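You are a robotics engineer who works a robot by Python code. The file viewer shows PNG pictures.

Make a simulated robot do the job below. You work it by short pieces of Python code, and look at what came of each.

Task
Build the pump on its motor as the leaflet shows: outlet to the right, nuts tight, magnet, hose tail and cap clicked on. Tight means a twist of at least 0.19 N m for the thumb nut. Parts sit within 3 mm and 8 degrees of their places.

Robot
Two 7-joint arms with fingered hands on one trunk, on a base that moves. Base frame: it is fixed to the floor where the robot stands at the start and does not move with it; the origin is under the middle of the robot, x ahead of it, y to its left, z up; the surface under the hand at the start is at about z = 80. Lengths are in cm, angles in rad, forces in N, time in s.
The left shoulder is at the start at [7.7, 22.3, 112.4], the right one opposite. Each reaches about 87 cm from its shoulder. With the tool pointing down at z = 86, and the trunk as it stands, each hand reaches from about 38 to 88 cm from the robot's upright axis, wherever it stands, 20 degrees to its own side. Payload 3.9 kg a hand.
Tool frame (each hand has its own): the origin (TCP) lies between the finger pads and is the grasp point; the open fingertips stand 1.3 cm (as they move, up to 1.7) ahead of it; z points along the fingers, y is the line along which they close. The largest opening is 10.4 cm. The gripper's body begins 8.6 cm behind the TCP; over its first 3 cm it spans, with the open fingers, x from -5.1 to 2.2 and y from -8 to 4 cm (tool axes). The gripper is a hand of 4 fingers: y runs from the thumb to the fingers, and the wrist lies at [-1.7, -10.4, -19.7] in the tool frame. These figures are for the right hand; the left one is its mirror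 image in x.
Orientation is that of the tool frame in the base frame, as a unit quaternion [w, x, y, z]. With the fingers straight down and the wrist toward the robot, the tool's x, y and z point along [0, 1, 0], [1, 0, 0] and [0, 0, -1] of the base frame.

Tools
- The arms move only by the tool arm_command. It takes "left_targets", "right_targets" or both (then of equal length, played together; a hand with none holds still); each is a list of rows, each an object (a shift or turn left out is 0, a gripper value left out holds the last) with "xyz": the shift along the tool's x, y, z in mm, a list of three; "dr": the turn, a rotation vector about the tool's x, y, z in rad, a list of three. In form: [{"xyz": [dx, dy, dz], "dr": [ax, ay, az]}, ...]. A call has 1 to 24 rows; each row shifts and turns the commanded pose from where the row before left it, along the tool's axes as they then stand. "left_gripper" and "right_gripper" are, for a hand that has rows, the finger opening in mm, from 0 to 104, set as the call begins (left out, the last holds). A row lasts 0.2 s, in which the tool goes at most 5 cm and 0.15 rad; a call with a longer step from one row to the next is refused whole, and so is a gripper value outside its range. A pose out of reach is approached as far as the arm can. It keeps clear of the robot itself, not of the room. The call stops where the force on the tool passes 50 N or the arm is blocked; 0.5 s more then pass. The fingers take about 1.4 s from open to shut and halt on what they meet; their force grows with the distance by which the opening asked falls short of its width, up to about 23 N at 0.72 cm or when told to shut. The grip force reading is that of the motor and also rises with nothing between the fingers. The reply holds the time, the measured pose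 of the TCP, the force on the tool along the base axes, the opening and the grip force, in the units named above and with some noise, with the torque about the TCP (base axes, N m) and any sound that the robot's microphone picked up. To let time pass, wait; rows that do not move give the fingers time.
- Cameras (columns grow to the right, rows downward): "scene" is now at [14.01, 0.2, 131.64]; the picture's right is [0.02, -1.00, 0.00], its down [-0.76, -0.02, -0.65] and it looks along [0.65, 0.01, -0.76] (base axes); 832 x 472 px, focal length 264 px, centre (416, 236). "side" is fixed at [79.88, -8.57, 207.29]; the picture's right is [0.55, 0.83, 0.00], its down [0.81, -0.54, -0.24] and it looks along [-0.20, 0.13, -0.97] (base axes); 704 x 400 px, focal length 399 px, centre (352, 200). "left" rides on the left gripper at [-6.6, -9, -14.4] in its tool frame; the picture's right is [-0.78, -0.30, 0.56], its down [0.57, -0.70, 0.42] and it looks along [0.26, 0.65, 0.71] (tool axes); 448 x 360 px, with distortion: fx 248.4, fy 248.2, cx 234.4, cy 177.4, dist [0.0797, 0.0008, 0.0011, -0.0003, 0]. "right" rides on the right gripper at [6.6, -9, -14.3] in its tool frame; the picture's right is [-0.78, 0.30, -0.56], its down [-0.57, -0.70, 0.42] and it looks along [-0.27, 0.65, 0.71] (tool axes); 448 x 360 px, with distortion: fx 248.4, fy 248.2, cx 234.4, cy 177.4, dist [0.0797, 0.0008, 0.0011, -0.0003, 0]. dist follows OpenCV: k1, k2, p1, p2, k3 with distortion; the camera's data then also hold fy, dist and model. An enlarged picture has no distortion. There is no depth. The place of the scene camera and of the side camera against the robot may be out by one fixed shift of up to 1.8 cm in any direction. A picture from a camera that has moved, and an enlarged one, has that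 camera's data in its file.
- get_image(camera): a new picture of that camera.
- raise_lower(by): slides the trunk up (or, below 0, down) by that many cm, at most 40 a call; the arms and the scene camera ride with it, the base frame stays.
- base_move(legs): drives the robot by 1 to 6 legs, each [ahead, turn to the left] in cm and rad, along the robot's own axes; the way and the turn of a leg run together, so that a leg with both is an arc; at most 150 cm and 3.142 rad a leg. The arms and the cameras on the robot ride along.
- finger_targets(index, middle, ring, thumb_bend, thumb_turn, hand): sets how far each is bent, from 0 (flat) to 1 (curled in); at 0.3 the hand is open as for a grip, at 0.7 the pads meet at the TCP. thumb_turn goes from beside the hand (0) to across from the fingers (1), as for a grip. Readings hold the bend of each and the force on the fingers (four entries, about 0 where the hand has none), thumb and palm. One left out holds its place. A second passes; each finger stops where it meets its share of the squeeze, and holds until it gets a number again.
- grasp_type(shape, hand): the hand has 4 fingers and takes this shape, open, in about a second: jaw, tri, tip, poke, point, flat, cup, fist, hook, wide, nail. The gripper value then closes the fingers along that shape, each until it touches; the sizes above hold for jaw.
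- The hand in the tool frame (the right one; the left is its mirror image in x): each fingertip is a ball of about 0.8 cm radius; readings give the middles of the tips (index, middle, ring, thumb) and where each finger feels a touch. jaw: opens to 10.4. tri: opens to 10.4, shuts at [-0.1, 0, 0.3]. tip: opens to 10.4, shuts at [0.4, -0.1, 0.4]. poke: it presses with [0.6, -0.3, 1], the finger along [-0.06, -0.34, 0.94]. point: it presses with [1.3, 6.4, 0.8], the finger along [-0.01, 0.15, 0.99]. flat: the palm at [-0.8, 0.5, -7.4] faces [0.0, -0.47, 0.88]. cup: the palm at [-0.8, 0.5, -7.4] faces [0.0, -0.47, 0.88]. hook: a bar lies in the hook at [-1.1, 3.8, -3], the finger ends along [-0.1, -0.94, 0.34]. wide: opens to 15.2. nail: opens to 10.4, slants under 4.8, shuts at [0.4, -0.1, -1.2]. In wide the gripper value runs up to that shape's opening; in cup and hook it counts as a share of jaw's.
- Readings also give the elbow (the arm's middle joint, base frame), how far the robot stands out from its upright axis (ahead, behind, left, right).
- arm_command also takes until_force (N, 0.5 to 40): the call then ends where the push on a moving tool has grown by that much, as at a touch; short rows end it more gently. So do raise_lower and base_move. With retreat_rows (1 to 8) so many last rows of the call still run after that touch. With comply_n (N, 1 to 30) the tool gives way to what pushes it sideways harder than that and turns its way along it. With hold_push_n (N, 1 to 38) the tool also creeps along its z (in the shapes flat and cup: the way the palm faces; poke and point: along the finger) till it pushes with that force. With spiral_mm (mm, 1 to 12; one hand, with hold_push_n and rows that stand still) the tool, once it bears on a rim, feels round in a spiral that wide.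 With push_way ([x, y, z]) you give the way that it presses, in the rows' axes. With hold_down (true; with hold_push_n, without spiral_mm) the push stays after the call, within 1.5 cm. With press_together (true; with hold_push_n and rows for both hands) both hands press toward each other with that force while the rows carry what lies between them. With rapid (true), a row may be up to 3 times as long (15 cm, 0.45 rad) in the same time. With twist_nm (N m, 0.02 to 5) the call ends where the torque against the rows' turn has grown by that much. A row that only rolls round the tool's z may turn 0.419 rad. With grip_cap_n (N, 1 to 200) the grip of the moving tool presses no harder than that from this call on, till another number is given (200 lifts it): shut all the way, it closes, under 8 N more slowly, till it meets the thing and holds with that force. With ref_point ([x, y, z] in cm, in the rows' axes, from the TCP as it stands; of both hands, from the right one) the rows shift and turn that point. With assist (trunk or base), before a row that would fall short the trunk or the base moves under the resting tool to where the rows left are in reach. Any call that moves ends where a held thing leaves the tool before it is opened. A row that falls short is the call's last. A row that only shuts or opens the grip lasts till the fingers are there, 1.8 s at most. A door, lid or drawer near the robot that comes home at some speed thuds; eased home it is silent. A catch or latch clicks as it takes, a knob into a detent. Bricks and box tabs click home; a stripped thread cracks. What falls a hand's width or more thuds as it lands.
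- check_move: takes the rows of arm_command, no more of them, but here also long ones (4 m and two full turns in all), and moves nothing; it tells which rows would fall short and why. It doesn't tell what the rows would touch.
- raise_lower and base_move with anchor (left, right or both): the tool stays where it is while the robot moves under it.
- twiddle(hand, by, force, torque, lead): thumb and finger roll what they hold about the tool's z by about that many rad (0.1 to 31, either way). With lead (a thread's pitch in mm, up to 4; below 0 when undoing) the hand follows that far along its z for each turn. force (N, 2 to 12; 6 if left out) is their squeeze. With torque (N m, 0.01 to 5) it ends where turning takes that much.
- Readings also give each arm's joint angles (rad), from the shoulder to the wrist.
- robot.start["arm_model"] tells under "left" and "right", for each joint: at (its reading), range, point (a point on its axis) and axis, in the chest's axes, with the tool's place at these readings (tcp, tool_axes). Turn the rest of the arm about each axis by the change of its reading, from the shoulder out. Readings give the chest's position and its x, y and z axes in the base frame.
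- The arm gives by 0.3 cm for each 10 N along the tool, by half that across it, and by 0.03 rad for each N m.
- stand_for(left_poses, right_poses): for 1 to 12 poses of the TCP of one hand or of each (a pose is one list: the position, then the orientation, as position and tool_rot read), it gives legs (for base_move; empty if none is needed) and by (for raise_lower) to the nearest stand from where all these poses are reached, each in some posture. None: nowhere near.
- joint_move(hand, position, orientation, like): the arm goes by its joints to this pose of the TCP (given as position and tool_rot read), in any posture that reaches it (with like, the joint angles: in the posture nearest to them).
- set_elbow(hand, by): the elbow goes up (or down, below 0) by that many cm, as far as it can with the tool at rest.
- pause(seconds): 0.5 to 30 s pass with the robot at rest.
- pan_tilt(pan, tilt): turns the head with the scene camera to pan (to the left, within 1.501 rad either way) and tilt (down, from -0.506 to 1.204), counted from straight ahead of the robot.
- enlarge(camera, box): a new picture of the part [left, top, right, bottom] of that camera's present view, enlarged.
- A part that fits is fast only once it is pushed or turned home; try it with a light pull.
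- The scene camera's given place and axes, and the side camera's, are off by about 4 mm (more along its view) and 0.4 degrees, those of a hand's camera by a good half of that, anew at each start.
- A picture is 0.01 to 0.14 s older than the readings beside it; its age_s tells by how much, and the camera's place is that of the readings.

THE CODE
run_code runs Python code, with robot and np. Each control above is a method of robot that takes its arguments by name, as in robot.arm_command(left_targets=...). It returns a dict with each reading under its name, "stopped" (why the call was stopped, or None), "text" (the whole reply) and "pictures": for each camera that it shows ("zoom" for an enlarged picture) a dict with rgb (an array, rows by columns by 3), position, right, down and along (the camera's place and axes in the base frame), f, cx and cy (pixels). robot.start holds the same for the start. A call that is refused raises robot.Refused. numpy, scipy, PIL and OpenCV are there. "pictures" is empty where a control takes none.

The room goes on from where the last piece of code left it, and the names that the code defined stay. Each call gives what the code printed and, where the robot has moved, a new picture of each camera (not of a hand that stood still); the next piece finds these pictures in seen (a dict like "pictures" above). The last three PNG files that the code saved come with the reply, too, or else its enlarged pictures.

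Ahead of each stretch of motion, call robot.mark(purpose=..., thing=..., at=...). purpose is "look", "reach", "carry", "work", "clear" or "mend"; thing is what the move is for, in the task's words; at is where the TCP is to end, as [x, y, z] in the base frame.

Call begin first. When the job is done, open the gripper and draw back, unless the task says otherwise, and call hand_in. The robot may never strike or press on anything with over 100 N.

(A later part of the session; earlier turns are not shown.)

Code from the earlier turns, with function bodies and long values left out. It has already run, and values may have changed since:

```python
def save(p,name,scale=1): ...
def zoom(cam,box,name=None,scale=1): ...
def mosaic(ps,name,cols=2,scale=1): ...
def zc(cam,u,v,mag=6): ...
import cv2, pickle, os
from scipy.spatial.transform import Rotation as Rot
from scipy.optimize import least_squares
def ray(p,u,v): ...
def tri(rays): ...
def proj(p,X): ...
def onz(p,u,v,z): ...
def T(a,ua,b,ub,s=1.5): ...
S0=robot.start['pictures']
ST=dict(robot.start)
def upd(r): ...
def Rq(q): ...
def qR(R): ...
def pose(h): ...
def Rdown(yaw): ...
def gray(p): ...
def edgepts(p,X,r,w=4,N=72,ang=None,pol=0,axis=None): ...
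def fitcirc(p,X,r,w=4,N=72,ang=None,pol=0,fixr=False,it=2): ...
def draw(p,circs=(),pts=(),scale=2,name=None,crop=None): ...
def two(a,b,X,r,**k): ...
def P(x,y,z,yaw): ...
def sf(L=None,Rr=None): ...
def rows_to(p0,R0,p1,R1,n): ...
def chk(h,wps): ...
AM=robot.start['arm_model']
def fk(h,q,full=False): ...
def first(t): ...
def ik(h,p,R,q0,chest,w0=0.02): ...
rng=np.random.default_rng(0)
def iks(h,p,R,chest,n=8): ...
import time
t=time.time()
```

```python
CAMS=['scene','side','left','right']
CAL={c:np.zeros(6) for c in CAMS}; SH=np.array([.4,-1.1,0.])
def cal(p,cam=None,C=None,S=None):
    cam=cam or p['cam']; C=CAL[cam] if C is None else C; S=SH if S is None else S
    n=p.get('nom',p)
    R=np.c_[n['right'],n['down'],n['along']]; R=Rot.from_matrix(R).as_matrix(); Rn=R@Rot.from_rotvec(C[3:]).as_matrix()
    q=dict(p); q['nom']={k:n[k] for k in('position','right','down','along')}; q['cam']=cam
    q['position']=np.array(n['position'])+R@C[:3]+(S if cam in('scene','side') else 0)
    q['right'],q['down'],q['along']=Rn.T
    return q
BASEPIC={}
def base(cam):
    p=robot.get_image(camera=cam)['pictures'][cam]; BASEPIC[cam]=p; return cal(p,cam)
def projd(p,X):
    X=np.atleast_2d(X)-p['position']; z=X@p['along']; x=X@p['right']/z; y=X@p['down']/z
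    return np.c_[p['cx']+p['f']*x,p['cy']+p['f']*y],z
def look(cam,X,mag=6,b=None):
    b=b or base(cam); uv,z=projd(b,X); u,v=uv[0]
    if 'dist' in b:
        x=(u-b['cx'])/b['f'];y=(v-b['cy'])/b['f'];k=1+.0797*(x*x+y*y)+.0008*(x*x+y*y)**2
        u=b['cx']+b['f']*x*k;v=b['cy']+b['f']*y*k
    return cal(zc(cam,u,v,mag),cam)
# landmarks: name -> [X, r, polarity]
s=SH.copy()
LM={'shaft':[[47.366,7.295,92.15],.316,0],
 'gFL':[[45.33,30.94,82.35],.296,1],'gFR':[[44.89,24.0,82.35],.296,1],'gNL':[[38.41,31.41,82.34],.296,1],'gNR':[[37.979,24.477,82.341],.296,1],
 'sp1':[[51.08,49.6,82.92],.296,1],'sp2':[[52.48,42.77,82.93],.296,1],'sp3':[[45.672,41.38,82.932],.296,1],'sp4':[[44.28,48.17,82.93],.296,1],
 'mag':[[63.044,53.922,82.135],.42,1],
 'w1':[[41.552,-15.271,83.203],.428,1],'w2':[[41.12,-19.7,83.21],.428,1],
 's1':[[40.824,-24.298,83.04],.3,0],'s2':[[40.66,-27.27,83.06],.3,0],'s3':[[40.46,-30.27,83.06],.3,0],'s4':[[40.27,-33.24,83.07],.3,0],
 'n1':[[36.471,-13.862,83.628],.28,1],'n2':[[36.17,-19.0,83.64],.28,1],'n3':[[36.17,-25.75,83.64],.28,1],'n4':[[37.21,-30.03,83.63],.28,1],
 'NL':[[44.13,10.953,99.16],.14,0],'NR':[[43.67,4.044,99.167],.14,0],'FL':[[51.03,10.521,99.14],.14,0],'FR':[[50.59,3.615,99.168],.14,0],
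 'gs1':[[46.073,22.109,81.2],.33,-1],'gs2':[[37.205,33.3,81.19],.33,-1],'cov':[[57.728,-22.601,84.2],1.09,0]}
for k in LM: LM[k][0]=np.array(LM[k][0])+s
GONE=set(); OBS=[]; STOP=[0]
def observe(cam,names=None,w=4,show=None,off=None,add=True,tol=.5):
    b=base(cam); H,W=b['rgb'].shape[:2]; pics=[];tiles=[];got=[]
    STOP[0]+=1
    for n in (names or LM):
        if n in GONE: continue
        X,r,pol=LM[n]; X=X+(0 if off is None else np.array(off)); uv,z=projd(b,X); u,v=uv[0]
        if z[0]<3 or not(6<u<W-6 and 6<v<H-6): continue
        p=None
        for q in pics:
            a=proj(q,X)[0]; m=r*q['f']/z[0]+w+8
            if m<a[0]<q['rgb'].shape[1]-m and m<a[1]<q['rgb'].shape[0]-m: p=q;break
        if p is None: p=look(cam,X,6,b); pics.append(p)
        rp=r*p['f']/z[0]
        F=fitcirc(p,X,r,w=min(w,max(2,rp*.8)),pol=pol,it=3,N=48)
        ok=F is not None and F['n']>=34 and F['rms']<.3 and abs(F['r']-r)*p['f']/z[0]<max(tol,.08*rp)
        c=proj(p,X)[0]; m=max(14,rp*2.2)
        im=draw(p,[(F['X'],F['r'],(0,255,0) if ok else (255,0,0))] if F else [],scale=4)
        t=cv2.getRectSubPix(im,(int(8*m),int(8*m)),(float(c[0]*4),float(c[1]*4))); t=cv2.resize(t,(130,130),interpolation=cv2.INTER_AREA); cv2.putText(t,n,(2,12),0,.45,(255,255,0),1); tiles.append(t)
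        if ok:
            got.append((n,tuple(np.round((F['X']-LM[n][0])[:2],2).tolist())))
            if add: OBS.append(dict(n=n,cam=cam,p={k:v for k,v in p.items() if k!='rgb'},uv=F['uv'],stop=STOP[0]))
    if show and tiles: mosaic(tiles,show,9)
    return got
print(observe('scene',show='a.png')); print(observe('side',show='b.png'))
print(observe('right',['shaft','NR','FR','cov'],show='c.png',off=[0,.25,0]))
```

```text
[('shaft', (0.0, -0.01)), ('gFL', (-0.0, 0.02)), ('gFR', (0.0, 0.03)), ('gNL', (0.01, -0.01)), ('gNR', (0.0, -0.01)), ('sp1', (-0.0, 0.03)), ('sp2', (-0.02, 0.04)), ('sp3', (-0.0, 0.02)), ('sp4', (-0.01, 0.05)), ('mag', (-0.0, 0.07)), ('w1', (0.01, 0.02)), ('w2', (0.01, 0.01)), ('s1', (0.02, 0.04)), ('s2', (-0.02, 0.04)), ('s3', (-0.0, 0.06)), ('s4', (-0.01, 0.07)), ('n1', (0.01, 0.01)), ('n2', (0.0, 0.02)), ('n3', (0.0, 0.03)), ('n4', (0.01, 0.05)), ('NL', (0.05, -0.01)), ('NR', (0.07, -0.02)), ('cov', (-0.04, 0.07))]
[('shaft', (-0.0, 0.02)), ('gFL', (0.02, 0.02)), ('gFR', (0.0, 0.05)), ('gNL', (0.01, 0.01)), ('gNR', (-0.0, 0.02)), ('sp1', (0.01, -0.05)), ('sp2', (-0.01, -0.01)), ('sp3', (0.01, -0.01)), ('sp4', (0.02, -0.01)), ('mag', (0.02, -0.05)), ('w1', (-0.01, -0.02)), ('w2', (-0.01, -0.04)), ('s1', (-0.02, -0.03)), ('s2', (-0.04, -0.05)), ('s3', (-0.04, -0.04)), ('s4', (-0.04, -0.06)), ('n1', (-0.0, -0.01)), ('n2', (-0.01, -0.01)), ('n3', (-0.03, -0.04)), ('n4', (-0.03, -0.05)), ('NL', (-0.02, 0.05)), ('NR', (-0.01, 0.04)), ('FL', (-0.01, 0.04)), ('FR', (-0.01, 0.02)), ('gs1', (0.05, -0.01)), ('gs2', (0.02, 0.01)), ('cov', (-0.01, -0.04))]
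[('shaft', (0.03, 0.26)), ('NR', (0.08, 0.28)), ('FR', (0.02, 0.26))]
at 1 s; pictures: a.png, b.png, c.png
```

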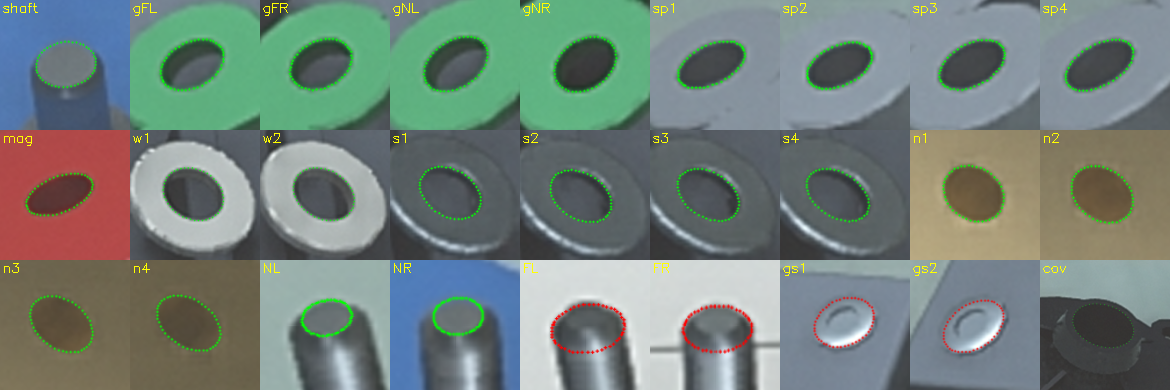

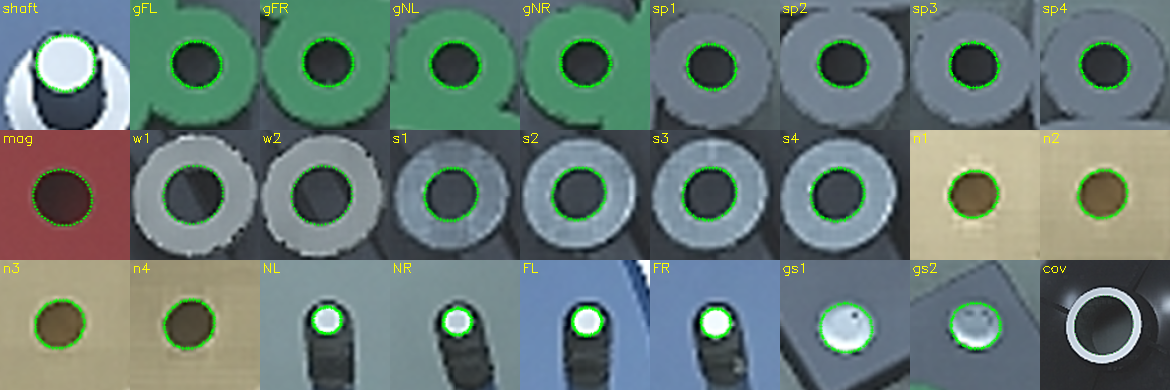

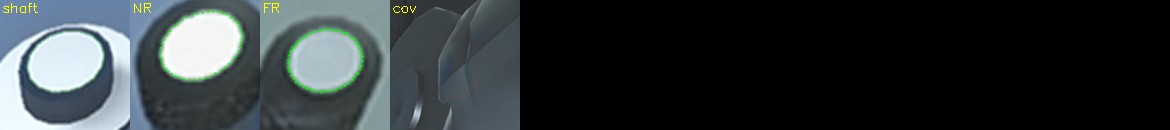

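```python
print(observe('left',['sp1','sp2','sp3','sp4','gFL','gNL','gs2'],show='a.png',off=[0,-.2,0],w=7))
print(observe('left',['mag'],off=[-.1,-.35,0],w=7,show='b.png'))
STOPC={}
def BA(verbose=True,fix=()):
    global SH
    names=[n for n in LM if sum(o['n']==n for o in OBS)>=2]; ob=[o for o in OBS if o['n'] in names]
    stops=sorted({o['stop'] for o in ob if o['cam']!='side'})
    ni={n:i for i,n in enumerate(names)}; si={s:i for i,s in enumerate(stops)}
    x0=np.r_[np.concatenate([CAL[c] for c in CAMS]),SH,np.concatenate([LM[n][0] for n in names]),np.zeros(6*len(stops))]
    Rn=np.array([Rot.from_matrix(np.c_[o['p']['nom']['right'],o['p']['nom']['down'],o['p']['nom']['along']]).as_matrix() for o in ob]); Pn=np.array([o['p']['nom']['position'] for o in ob])
    ci=np.array([CAMS.index(o['cam']) for o in ob]); li=np.array([ni[o['n']] for o in ob]); sj=np.array([si.get(o['stop'],len(stops)) for o in ob])
    F=np.array([o['p']['f'] for o in ob]); UV=np.array([o['uv']-np.array([o['p']['cx'],o['p']['cy']]) for o in ob])
    sig=np.array([o.get('sig',.3 if o['cam'] in('scene','side') else .5) for o in ob])
    pri=np.array([[.4,.4,.55,.007,.007,.007]]*2+[[.25,.25,.3,.004,.004,.004]]*2)
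    nl=3*len(names)
    def res(x):
        C=x[:24].reshape(4,6);S=x[24:27];X=x[27:27+nl].reshape(-1,3);D=np.r_[x[27+nl:].reshape(-1,6),np.zeros((1,6))]
        c=C[ci]+D[sj]
        R=Rn@Rot.from_rotvec(c[:,3:]).as_matrix(); Pp=Pn+np.einsum('nij,nj->ni',Rn,c[:,:3])+(ci<2)[:,None]*S
        Y=np.einsum('nji,nj->ni',R,X[li]-Pp)
        return (F[:,None]*Y[:,:2]/Y[:,2:]-UV)/sig[:,None],C,S,D
    def f(x):
        e,C,S,D=res(x); n=np.linalg.norm(e,axis=1,keepdims=True); e=e/np.sqrt(np.sqrt(1+(n/2)**2))
        return np.r_[e.ravel(),(C/pri).ravel(),S/1.0,(D[:-1]/np.array([.012,.012,.012,.0004,.0004,.0004])).ravel()]
    s=least_squares(f,x0,x_scale='jac',max_nfev=30); x=s.x
    cov=np.linalg.pinv(s.jac.T@s.jac); sd=np.sqrt(np.diag(cov))
    for i,c in enumerate(CAMS): CAL[c]=x[6*i:6*i+6]
    SH=x[24:27]
    for n in names: LM[n][0]=x[27+3*ni[n]:30+3*ni[n]].copy()
    e,C,S,D=res(x); e=e*sig[:,None]
    for st in stops: STOPC[st]=D[si[st]]
    if verbose:
        for i,c in enumerate(CAMS): print(c,CAL[c][:3],np.degrees(CAL[c][3:]),'sd',sd[6*i:6*i+3].round(2),'rms px',np.sqrt((e[ci==i]**2).mean()).round(2),(ci==i).sum())
        print('SH',SH,'shaft',LM['shaft'][0],sd[27+3*ni['shaft']:30+3*ni['shaft']])
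        print('worst',[(ob[i]['n'],ob[i]['cam'],ob[i]['stop'],np.linalg.norm(e[i]).round(1).item()) for i in np.argsort(-np.linalg.norm(e,axis=1))[:5]])
        print('stop corr max',np.abs(D[:,:3]).max().round(3),np.abs(D[:,3:]).max().round(5))
    return e,ob
BA();
for n in LM: print(n,LM[n][0],end='; ')
```

```text
[('sp1', (-0.13, -0.44)), ('sp2', (-0.17, -0.3)), ('sp3', (-0.05, -0.29)), ('sp4', (-0.03, -0.39)), ('gFL', (-0.03, -0.09)), ('gs2', (0.09, -0.14))]
[('mag', (-0.31, -0.48))]
scene [-0.035 -0.083  0.054] [0.038 0.156 0.015] sd [0.3  0.36 0.37] rms px 0.02 23
side [-0.159  0.109  0.196] [-0.008  0.045 -0.075] sd [0.32 0.33 0.48] rms px 0.03 25
left [-0.167  0.028 -0.083] [-0.012 -0.057  0.037] sd [0.21 0.21 0.24] rms px 0.05 7
right [0.006 0.091 0.101] [-0.027  0.107 -0.176] sd [0.21 0.21 0.24] rms px 0.07 3
SH [ 0.377 -0.882 -0.595] shaft [47.85   6.288 91.62 ] [0.227 0.215 0.359]
worst [('FR', 'right', 3, 0.1), ('shaft', 'right', 3, 0.1), ('sp2', 'left', 4, 0.1), ('s4', 'side', 2, 0.1), ('FR', 'side', 2, 0.1)]
stop corr max 0.001 4e-05
shaft [47.85   6.288 91.62 ]; gFL [45.815 29.881 81.859]; gFR [45.375 22.981 81.859]; gNL [38.916 30.321 81.861]; gNR [38.476 23.421 81.859]; sp1 [51.531 48.418 82.47 ]; sp2 [52.915 41.644 82.47 ]; sp3 [46.144 40.253 82.471]; sp4 [44.757 47.03  82.47 ]; mag [63.469 52.751 81.676]; w1 [ 42.062 -16.258  82.629]; w2 [ 41.63  -20.702  82.629]; s1 [ 41.334 -25.281  82.464]; s2 [ 41.146 -28.269  82.458]; s3 [ 40.955 -31.254  82.461]; s4 [ 40.766 -34.238  82.458]; n1 [ 36.987 -14.851  83.032]; n2 [ 36.679 -19.989  83.03 ]; n3 [ 36.673 -26.753  83.028]; n4 [ 37.718 -31.022  83.027]; NL [44.614  9.949 98.674]; NR [44.176  3.051 98.669]; FL [51.43   9.421 99.14 ]; FR [51.09   2.6   98.738]; gs1 [46.473 21.009 81.2  ]; gs2 [37.71  32.22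  80.674]; cov [ 58.21  -23.579  83.632];
at 1 s; pictures: a.png, b.png
```

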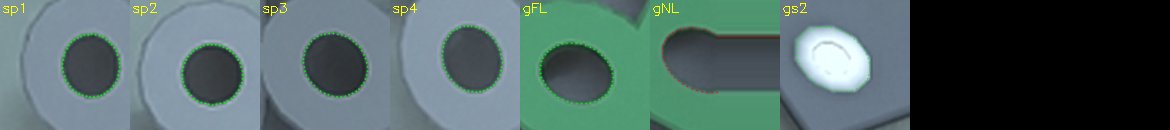

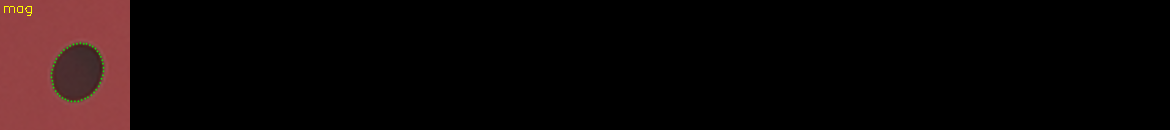

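```python
from scipy.spatial.transform import Slerp
def W(x,y=None,z=None,yaw=None):
    if z is None: return (np.array(x,float),Rdown(y) if np.isscalar(y) else y)
    return (np.array([x,y,z],float),Rdown(yaw) if np.isscalar(yaw) else yaw)
def dense(p0,R0,wps,blend):
    Ps=[p0]+[w[0] for w in wps];Rs=[R0]+[w[1] for w in wps]
    Rv=[np.zeros(3)]
    # orientation kept as list, interpolated per segment
    pts=[];K=60
    def at(i,t): return Ps[i]+(Ps[i+1]-Ps[i])*t, Rs[i]@Rot.from_rotvec(Rot.from_matrix(Rs[i].T@Rs[i+1]).as_rotvec()*t).as_matrix()
    def mix(a,b,t): return a[0]+(b[0]-a[0])*t, a[1]@Rot.from_rotvec(Rot.from_matrix(a[1].T@b[1]).as_rotvec()*t).as_matrix()
    n=len(wps);L=[max(np.linalg.norm(Ps[i+1]-Ps[i]),1e-6) for i in range(n)]
    bl=blend if hasattr(blend,'__len__') else [blend]*n
    for i in range(n):
        a=0 if i==0 else min(.5,bl[i-1]/L[i]); b=1 if i==n-1 else 1-min(.5,bl[i]/L[i])
        pts+=[at(i,t) for t in np.linspace(a,b,K)]
        if i<n-1:
            A=at(i,b);B=(Ps[i+1],Rs[i+1]);C=at(i+1,min(.5,bl[i]/L[i+1]))
            pts+=[mix(mix(A,B,t),mix(B,C,t),t) for t in np.linspace(0,1,K)]
    return pts
def plan(h,wps,v=4.0,w=.12,blend=4,n=None,ease=True):
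    p0,R0=pose(h);pts=dense(p0,R0,wps,blend)
    Pp=np.array([a[0] for a in pts]);Rr=Rot.from_matrix(np.array([a[1] for a in pts]))
    ds=np.maximum(np.linalg.norm(np.diff(Pp,axis=0),axis=1)/v,(Rr[:-1].inv()*Rr[1:]).magnitude()/w)+1e-9
    s=np.r_[0,np.cumsum(ds)]
    if n is None: n=int(min(24,max(1,np.ceil(s[-1]+(1.6 if ease and s[-1]>.6 else 0)))))
    prof=np.ones(n)
    if ease and n>=3:
        prof[0]=.5;prof[-1]=.4
        if n>=6: prof[1]=.85;prof[-2]=.75
    t=np.minimum(np.cumsum(prof)/prof.sum()*s[-1],s[-1])
    Pq=np.c_[[np.interp(t,s,Pp[:,k]) for k in range(3)]].T;Rq_=Slerp(s,Rr)(t).as_matrix()
    rows=[];p,R=p0,R0
    for a,b in zip(Pq,Rq_):
        rows.append({'xyz':[round(float(x),4) for x in R.T@(a-p)*10],'dr':[round(float(x),6) for x in Rot.from_matrix(R.T@b).as_rotvec()]});p,R=a,b
    return rows
def yawof(R): return np.degrees(np.arctan2(R[1,1],R[0,1]))
def brief(r,hs=('left','right')):
    known=('left_','right_','clock','trunk travel','robot x','stands out','chest','head pan')
    extra=[l for l in r['text'].split('\n') if not l.startswith(known)]
    print('t',r.get('clock'),'stopped',r['stopped'],extra,'chest',ST['chest position'])
    for h in hs:
        p,R=pose(h); print(h,p,'yaw %.2f'%yawof(R),'z-ax',R[:2,2].round(4),'F',ST[h+'_wrist_force'],'M',ST[h+'_moment'],'w',ST[h+'_grip_width'],'gf',ST[h+'_finger_force'],ST[h+'_finger forces'])
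        print('   tips',ST[h+'_fingertips'],'bend',ST[h+'_bend'],'q',np.round(ST[h+'_joint angles'],2).tolist(),[ (k,v) for k,v in r.items() if k.startswith(h) and ('touch' in k or 'mean' in k)])
def go(h,wps,grip=None,v=4.0,w=.12,blend=4,n=None,ease=True,check=True,tail=0,quiet=False,**k):
    rows=plan(h,wps,v,w,blend,n,ease)+[{'xyz':[0,0,0]}]*tail
    if check:
        t=robot.check_move(**{h+'_targets':rows})['text']
        if 'every row is in reach' not in t: print('NOT RUN:',first(t)); raise RuntimeError('reach')
    if grip is not None: k[h+'_gripper']=float(grip)
    r=upd(robot.arm_command(**{h+'_targets':rows},**k))
    if not quiet: brief(r,[h])
    return r
def go2(L,Rw,gl=None,gr=None,v=4.0,w=.12,blend=4,**k):
    n=max(len(plan('left',L,v,w,blend)),len(plan('right',Rw,v,w,blend)))
    a=dict(left_targets=plan('left',L,v,w,blend,n),right_targets=plan('right',Rw,v,w,blend,n))
    t=robot.check_move(**a)['text']
    if 'every row is in reach' not in t: print('NOT RUN:',first(t)); raise RuntimeError('reach')
    if gl is not None:k['left_gripper']=float(gl)
    if gr is not None:k['right_gripper']=float(gr)
    r=upd(robot.arm_command(**a,**k));brief(r);return r
robot.mark(purpose='reach',thing='magnet',at=[63.5,52.7,82])
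r=upd(robot.base_move(legs=[[10,0]]));brief(r);print(ST['robot x, y, heading'])
```

```text
t 2.6 stopped None [] chest [9.86, -0.0, 112.31]
left [ 54.55  41.23 117.27] yaw 0.08 z-ax [0. 0.] F [-1.0, -0.2, -0.6] M [-0.01, -0.02, 0.0] w 10.38 gf 0.0 [0.0, 0.0, 0.0, 0.1, 0.0, 0.0]
   tips [[-1.2, 5.85, 0.31], [1.03, 5.99, 0.42], [2.99, -0.75, -5.39], [0.03, -6.0, 0.03]] bend [0.3, 0.3, 0.95, 0.3, 0.98] q [0.37, 1.3, 0.55, 2.12, 1.43, -1.93, 0.5] []
right [ 59.92  -6.59 121.05] yaw 0.00 z-ax [0. 0.] F [0.8, -0.1, -0.1] M [-0.02, -0.01, 0.01] w 10.35 gf 0.1 [0.1, 0.0, 0.0, 0.0, 0.0, 0.0]
   tips [[1.2, 5.9, 0.34], [-1.1, 5.97, 0.39], [-3.45, 5.99, -0.02], [-0.07, -6.03, 0.11]] bend [0.3, 0.3, 0.3, 0.3, 0.98] q [1.69, 1.04, -0.78, 1.69, -1.76, 1.83, -2.18] []
[9.84, 0.25, -0.004]
at 3 s; pictures: scene, right, left, side
```

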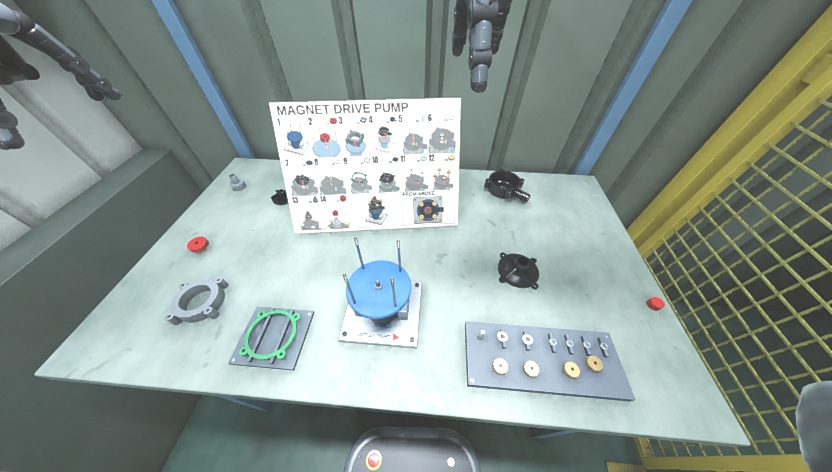

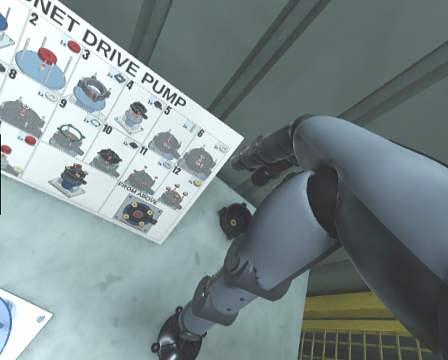

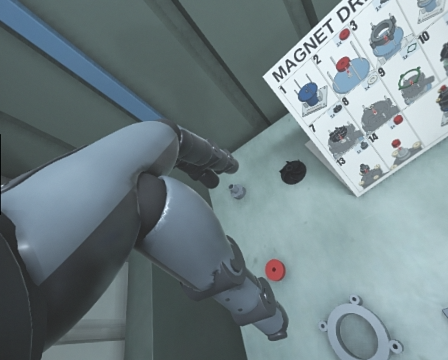

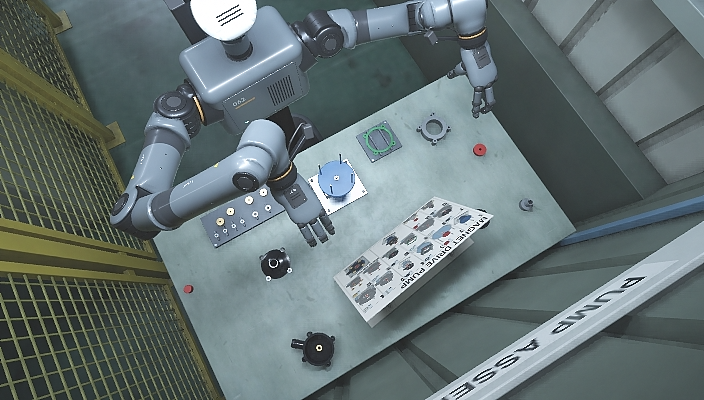

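```python
LM['FL'][0]=LM['NL'][0]+LM['FR'][0]-LM['NR'][0]; LM['gs1'][0]=LM['gs1'][0]+[.1,.11,-.52]
print(observe('scene',show='a.png')); print(observe('left',show='b.png',w=6)); 
print(BASEPIC['scene']['position'],BASEPIC['scene']['along'],BASEPIC['scene']['right'])
for h in('left','right'):
    b=robot.get_image(camera=h)['pictures'][h]; p,R=pose(h); print(h,R.T@(b['position']-p),R.T@b['along'])
    b=S0[h]; p=np.array(robot.start[h+'_position']);R=Rq(robot.start[h+'_tool_rot']); print(h,R.T@(b['position']-p),R.T@b['along'])
e,ob=BA()
print(STOPC)
```

```text
[('shaft', (0.01, 0.01)), ('gFL', (0.01, 0.01)), ('gFR', (0.01, 0.01)), ('gNL', (0.01, 0.01)), ('gNR', (0.01, 0.01)), ('sp1', (0.01, 0.01)), ('sp2', (0.01, 0.01)), ('sp3', (0.01, 0.01)), ('sp4', (0.01, 0.01)), ('mag', (0.01, 0.01)), ('w1', (0.01, 0.01)), ('w2', (0.01, 0.0)), ('s1', (0.01, 0.01)), ('s2', (0.01, 0.01)), ('s3', (0.01, 0.01)), ('s4', (0.01, 0.0)), ('n1', (0.0, 0.01)), ('n2', (0.01, 0.01)), ('n3', (0.01, 0.0)), ('n4', (0.01, 0.0)), ('FL', (-0.07, 0.0)), ('FR', (-0.06, 0.01)), ('cov', (0.01, 0.01))]
[('sp1', (0.08, 0.07)), ('sp2', (0.08, 0.07)), ('sp3', (0.08, 0.07)), ('mag', (0.09, 0.08))]
[ 23.91   0.19 131.66] [ 0.65   0.013 -0.76 ] [ 0.02 -1.    0.  ]
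left [ -6.887  -9.08  -14.25 ] [0.261 0.65  0.714]
left [ -6.857  -9.1   -14.25 ] [0.262 0.648 0.715]
right [  6.5   -8.99 -14.45] [-0.266  0.648  0.714]
right [  6.65  -9.15 -14.26] [-0.266  0.647  0.714]
scene [0.026 0.011 0.097] [ 0.078  0.117 -0.071] sd [0.29 0.31 0.35] rms px 0.03 46
side [-0.075  0.103  0.001] [-0.066  0.03  -0.16 ] sd [0.3  0.31 0.35] rms px 0.03 26
left [-0.212  0.044 -0.158] [-0.001 -0.142 -0.054] sd [0.19 0.19 0.21] rms px 0.09 11
right [0.003 0.115 0.207] [ 0.101  0.12  -0.185] sd [0.19 0.19 0.22] rms px 0.1 3
SH [ 0.43  -0.892 -0.415] shaft [47.965  6.267 91.608] [0.21  0.206 0.22 ]
worst [('mag', 'left', 7, 0.2), ('FR', 'right', 3, 0.2), ('sp3', 'left', 7, 0.2), ('sp3', 'left', 4, 0.2), ('mag', 'left', 5, 0.1)]
stop corr max 0.008 0.00049
{1: array([ 0.002,  0.003, -0.004, -0.   ,  0.   , -0.   ]), 3: array([ 0.,  0.,  0.,  0.,  0., -0.]), 4: array([-0.006, -0.001,  0.003,  0.   , -0.   ,  0.   ]), 5: array([-0.002, -0.001,  0.   ,  0.   , -0.   ,  0.   ]), 6: array([-0.002, -0.003,  0.004,  0.   , -0.   ,  0.   ]), 7: array([ 0.008,  0.002, -0.004, -0.   ,  0.   , -0.   ])}
at 3 s; pictures: a.png, b.png
```

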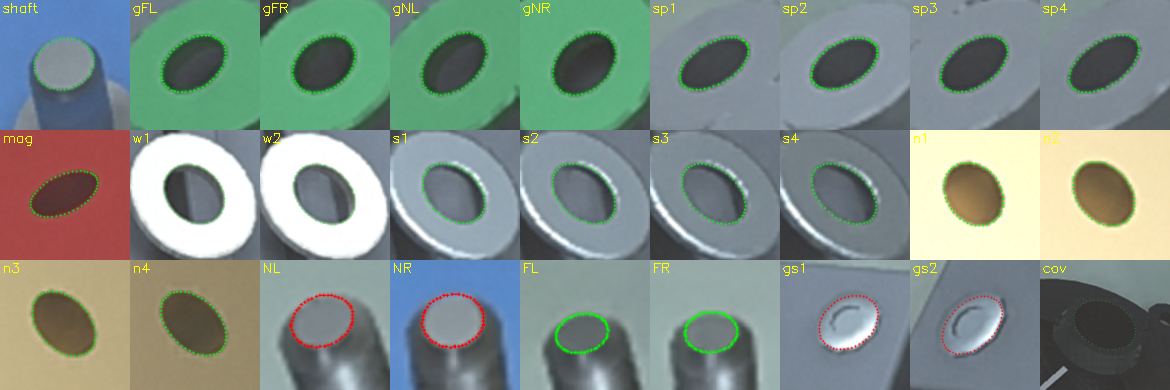

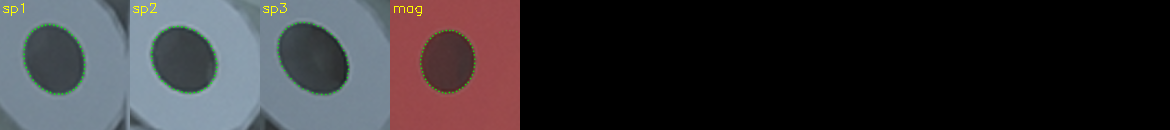

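```python
CP=[]
def camrel(h):
    b=robot.get_image(camera=h)['pictures'][h]; p,R=pose(h)
    ch=robot.get_image(camera='scene')['pictures']['scene']['position']
    pt,Rt=fk(h,ST[h+'_joint angles'])
    Rc=np.c_[b['right'],b['down'],b['along']]
    CP.append((h,p,R,b['position'],Rc,pt+ch,Rt))
    print(h,'cam in tool',R.T@(b['position']-p),'rot',Rot.from_matrix(R.T@Rc).as_rotvec().round(4),'read-fk',p-pt-ch+[14.0,.2,19.5],'cam-fk',Rt.T@(b['position']-pt-ch+[14.0,.2,19.5]),Rot.from_matrix(Rt.T@Rc).as_rotvec().round(4))
camrel('left');camrel('right')
m=LM['mag'][0];print(m)
robot.mark(purpose='reach',thing='magnet',at=[m[0],m[1],82])
go('left',[W(m[0],m[1],97,-20),W(m[0],m[1],89,-20)],grip=60)
camrel('left')
print(observe('left',show='b.png',w=12))
```

```text
left cam in tool [ -6.887  -9.08  -14.25 ] rot [-0.625 -0.822 -2.438] read-fk [0.092 0.172 0.099] cam-fk [ -6.727  -8.997 -14.337] [-0.626 -0.824 -2.439]
right cam in tool [  6.5   -8.99 -14.45] rot [-0.63  0.82  2.44] read-fk [-0.08   0.177  0.029] cam-fk [  6.662  -9.073 -14.484] [-0.629  0.82   2.44 ]
[63.572 52.896 81.618]
t 5.1 stopped None ["left joints allow a turn about the tool's z of: [1.396, -1.92]"] chest [10.1, -0.09, 112.38]
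left [63.53 52.74 88.96] yaw -19.95 z-ax [-0.004 -0.005] F [-0.3, -0.6, -0.2] M [-0.03, 0.02, -0.01] w 6.04 gf 0.1 [0.1, 0.0, 0.0, 0.0, 0.0, 0.1]
   tips [[-1.0, 3.8, 0.4], [1.07, 3.8, 0.4], [2.99, -0.75, -5.39], [-0.01, -3.93, 0.27]] bend [0.47, 0.47, 0.95, 0.47, 1.0] q [0.1, 1.04, 0.29, 1.64, 1.28, -1.35, -0.38] []
left cam in tool [ -6.772  -9.035 -14.223] rot [-0.633 -0.819 -2.442] read-fk [ 0.004 -0.063  0.108] cam-fk [ -6.788  -9.028 -14.34 ] [-0.63  -0.82  -2.441]
[('mag', (0.03, -0.02))]
at 5 s; pictures: scene, left, side, b.png
```

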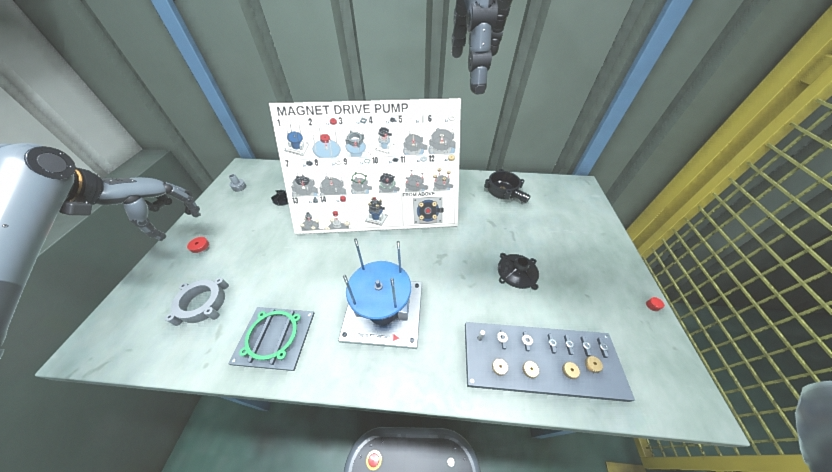

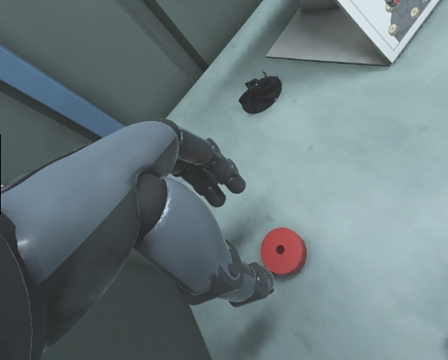

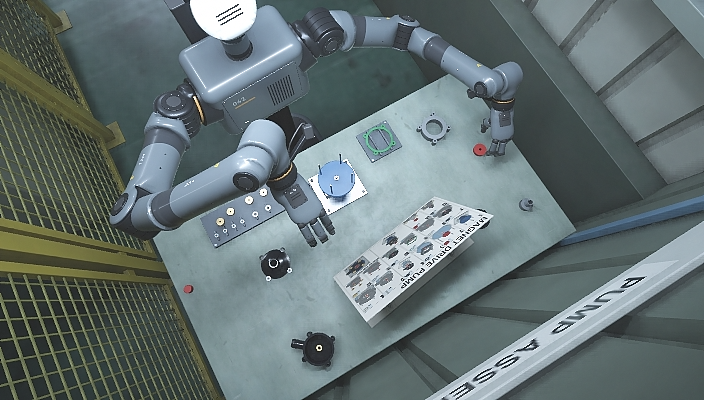

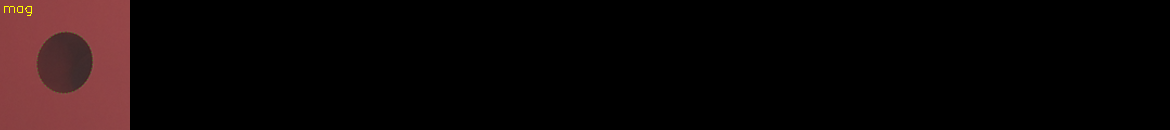

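```python
def tipsw(h):
    p,R=pose(h); return p+np.array(ST[h+'_fingertips'])@R.T
def drawballs(p,Xs,r=.8,scale=2,circs=(),pts=()):
    im=draw(p,circs,pts,scale=scale)
    for X in Xs:
        uv,z=projd(p,X); d=(X-p['position']);d/=np.linalg.norm(d); a=np.cross(d,p['right']);a/=np.linalg.norm(a);b=np.cross(d,a)
        th=np.linspace(0,2*np.pi,40,endpoint=False)
        for u,v in proj(p,X+r*(np.outer(np.cos(th),a)+np.outer(np.sin(th),b)))*scale: cv2.circle(im,(int(u),int(v)),1,(0,255,255),-1)
    return im
BA()
t=tipsw('left');c=pose('left')[0]
mosaic([drawballs(look('scene',c,6),t,scale=1.5),drawballs(look('side',c,6),t,scale=1.5)],'a.png',1)
mosaic([drawballs(look('left',t[0],4),t,scale=1.5),drawballs(look('left',t[3],4),t,scale=1.5)],'b.png',2)
print(LM['mag'][0])
```

```text
scene [0.03  0.006 0.097] [ 0.08   0.128 -0.071] sd [0.29 0.31 0.35] rms px 0.03 46
side [-0.076  0.1    0.007] [-0.071  0.025 -0.152] sd [0.3  0.31 0.35] rms px 0.03 26
left [-0.189  0.051 -0.176] [ 0.035 -0.137 -0.073] sd [0.17 0.17 0.2 ] rms px 0.09 12
right [0.028 0.13  0.209] [ 0.097  0.129 -0.188] sd [0.17 0.18 0.21] rms px 0.1 3
SH [ 0.427 -0.915 -0.412] shaft [47.964  6.23  91.62 ] [0.165 0.162 0.215]
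worst [('mag', 'left', 7, 0.2), ('sp3', 'left', 4, 0.2), ('sp3', 'left', 7, 0.2), ('FR', 'right', 3, 0.2), ('mag', 'left', 5, 0.1)]
stop corr max 0.008 0.00049
[63.573 52.849 81.626]
at 5 s; pictures: a.png, b.png
```

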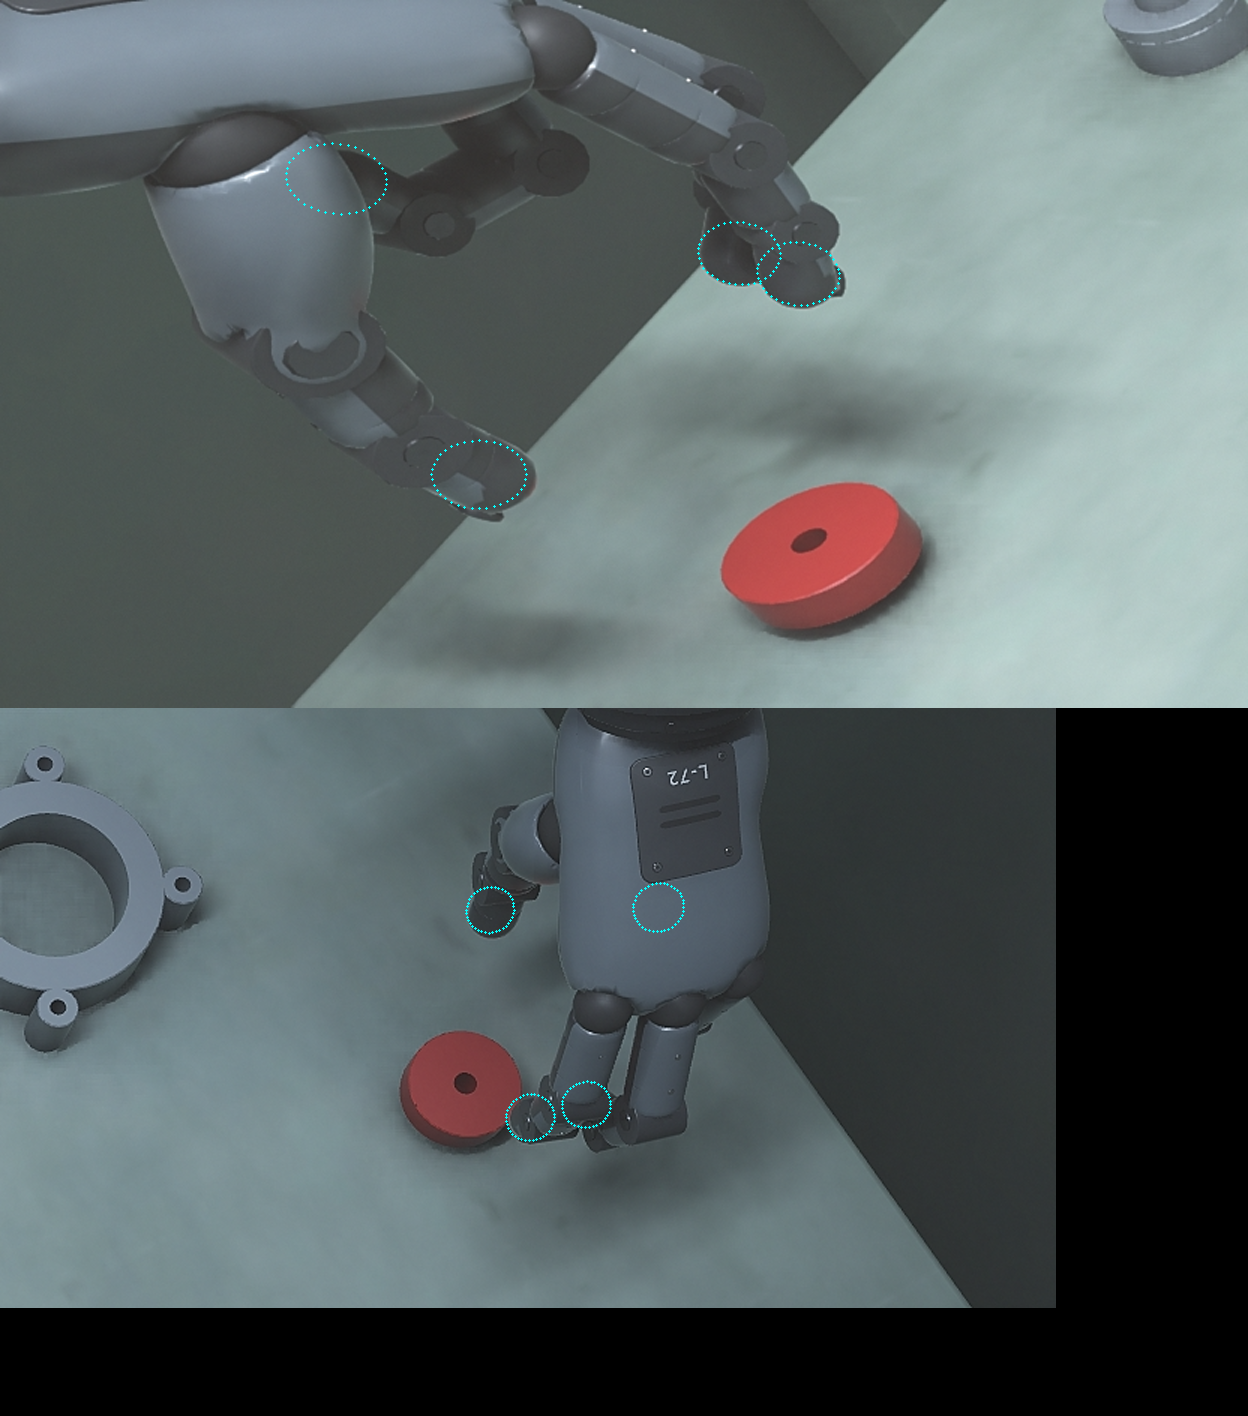

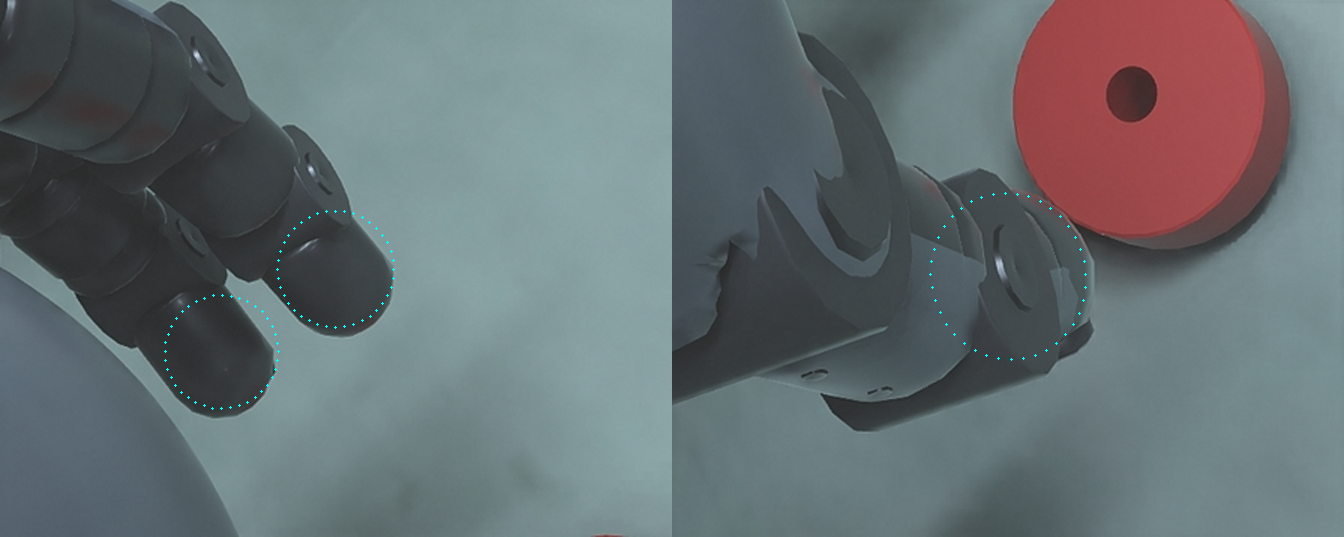

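```python
def fitz(p,X,r,ang,w=5,pol=0):
    # height of a circle with known axis and radius from an arc of its edge
    X=np.array(X,float)
    for it in range(2):
        E=edgepts(p,X,r,w if it==0 else 2.5,40,ang,pol)
        zs=[]
        for u,v,m in E:
            o,d=ray(p,u,v); a=d[:2]@d[:2]; b=2*d[:2]@(o[:2]-X[:2]); c=(o[:2]-X[:2])@(o[:2]-X[:2])-r*r; D=b*b-4*a*c
            if D>0:
                z=[o[2]+d[2]*(-b+s*np.sqrt(D))/2/a for s in(1,-1)]; zs.append(min(z,key=lambda q:abs(q-X[2])))
        X[2]=np.median(zs)
    return X[2].round(3),np.std(zs).round(3)
m=LM['mag'][0]; p=look('scene',m)
print(fitcirc(p,m,2.08)['r'],fitz(p,[m[0],m[1],80.2],2.12,(200,280)))
sp=np.mean([LM['sp%d'%i][0] for i in range(1,5)],0); p2=look('scene',sp)
print(sp,fitz(p2,[sp[0],sp[1],80.1],4.22,(160,200)),fitz(p2,[sp[0],sp[1],80.1],4.22,(250,270)))
sh_=LM['shaft'][0]; p3=look('scene',sh_)
print('collar',fitz(p3,[sh_[0],sh_[1],90.3],.68,(150,250)))
mosaic([draw(p,[([m[0],m[1],80.2],2.12)],scale=2,crop=(300,150,530,320)),draw(p2,[([sp[0],sp[1],80.1],4.22)],scale=1.5,crop=(200,100,650,400)),draw(p3,[([sh_[0],sh_[1],90.3],.68),([sh_[0],sh_[1],89.85],.68),([sh_[0],sh_[1],89.85],5.6),(sh_,.32)],scale=4,crop=(356,190,476,320))],'a.png',3)
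```

```text
2.093790622293259 (np.float64(80.007), np.float64(0.038))
[48.909 44.388 82.416] (np.float64(79.823), np.float64(0.07)) (np.float64(79.823), np.float64(0.006))
collar (np.float64(90.195), np.float64(0.014))
at 5 s; pictures: none, as the robot has not moved
```

View /workdir/runs/start0/a.png

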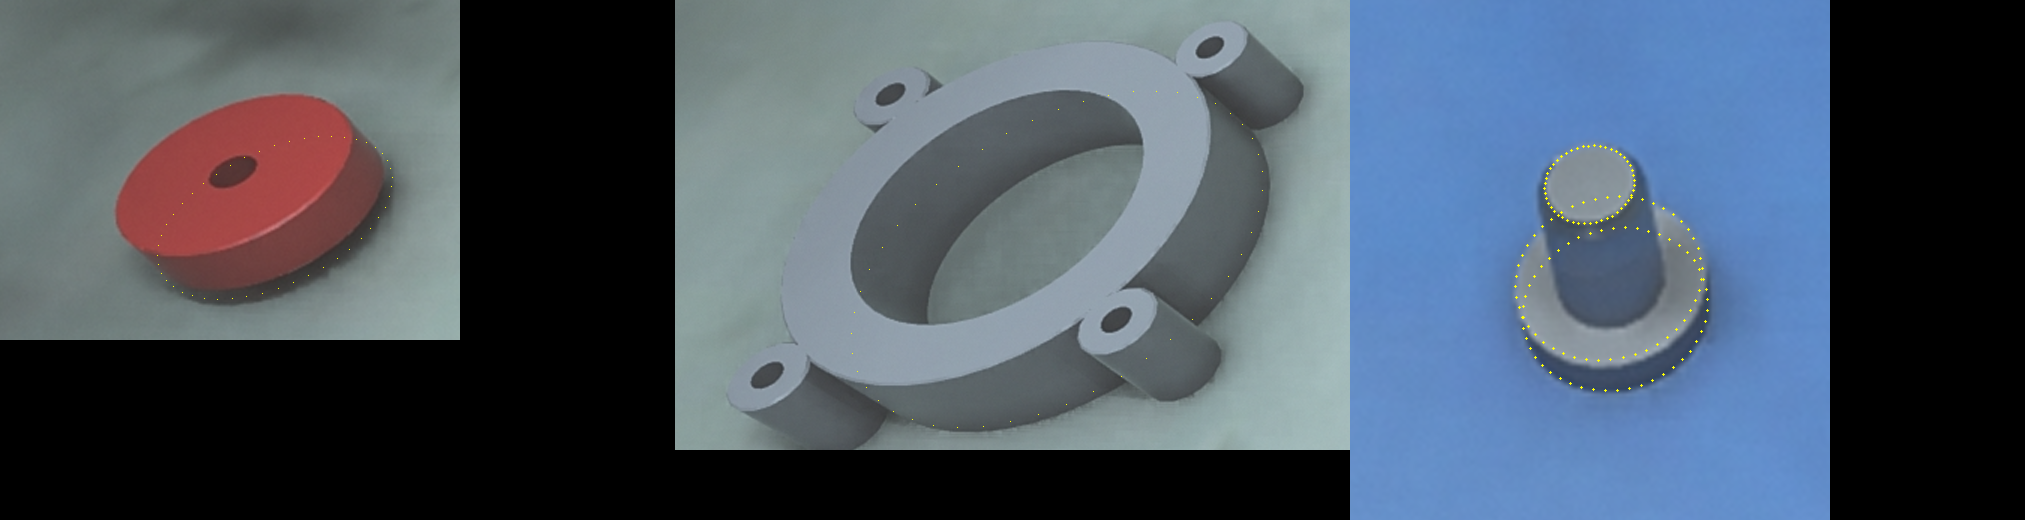

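```python
def grip(h,w,n=1,**k):
    r=upd(robot.arm_command(**{h+'_targets':[{'xyz':[0,0,0]}]*n,h+'_gripper':float(w)},**k)); brief(r,[h]); return r
m=LM['mag'][0]; R=Rdown(-20); tgt=np.array([m[0],m[1],81.55])-R@np.array([0.02,0.04,0])
robot.mark(purpose='reach',thing='magnet',at=tgt.tolist())
go('left',[W(tgt,R)],v=2.0)
camrel('left')
print(observe('left',['mag'],w=12))
GONE.add('mag')
grip('left',25)
p=look('left',m,3); F=fitcirc(p,m,.42,w=10,pol=1); print(F['X'],F['r'],F['n'])
ps=look('scene',m);F2=fitcirc(ps,m,.42,w=6,pol=1); print(F2['X'],F2['r'],F2['n'])
mosaic([draw(p,[(F['X'],F['r'])],scale=1.3),draw(ps,[(F2['X'],F2['r'])],scale=1)],'a.png')
```

```text
t 6.7 stopped None ["left joints allow a turn about the tool's z of: [1.396, -3.316]"] chest [10.1, -0.09, 112.38]
left [63.64 52.87 81.51] yaw -20.20 z-ax [ 0.003 -0.001] F [-0.1, -0.2, 0.4] M [-0.01, 0.04, -0.01] w 6.04 gf 0.0 [0.0, 0.1, 0.0, 0.0, 0.0, 0.0]
   tips [[-1.0, 3.8, 0.4], [1.07, 3.8, 0.4], [2.99, -0.75, -5.39], [-0.01, -3.93, 0.27]] bend [0.47, 0.47, 0.95, 0.47, 1.0] q [0.06, 0.96, 0.22, 1.58, 1.23, -1.23, -0.47] []
left cam in tool [ -6.803  -9.026 -14.279] rot [-0.63  -0.822 -2.439] read-fk [0.068 0.069 0.052] cam-fk [ -6.698  -8.98  -14.342] [-0.629 -0.822 -2.439]
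[('mag', (0.07, -0.03))]
t 7.9 stopped None ["left joints allow a turn about the tool's z of: [1.396, -3.316]"] chest [10.1, -0.08, 112.38]
left [63.66 52.84 81.49] yaw -20.20 z-ax [0.004 0.001] F [0.4, -0.4, 0.0] M [0.01, -0.03, 0.01] w 3.24 gf 15.9 [8.7, 7.2, 0.1, 0.1, 15.2, 0.0]
   tips [[-0.93, 2.4, 0.42], [1.04, 2.22, 0.27], [3.05, -0.72, -5.72], [-0.02, -2.56, 0.22]] bend [0.58, 0.6, 0.97, 0.58, 1.0] q [0.06, 0.96, 0.22, 1.58, 1.22, -1.22, -0.47] [('left_mean force', [-0.1, -0.05, -0.12]), ('left_touch', [[-0.7, 1.95, 0.37], [0.9, 1.65, 0.31], None, [-0.27, -2.01, 0.3]])]
[63.787 52.72  81.626] 0.4262523045479981 72
[63.713 52.769 81.626] 0.42372873211494483 72
at 8 s; pictures: scene, left, side, a.png
```

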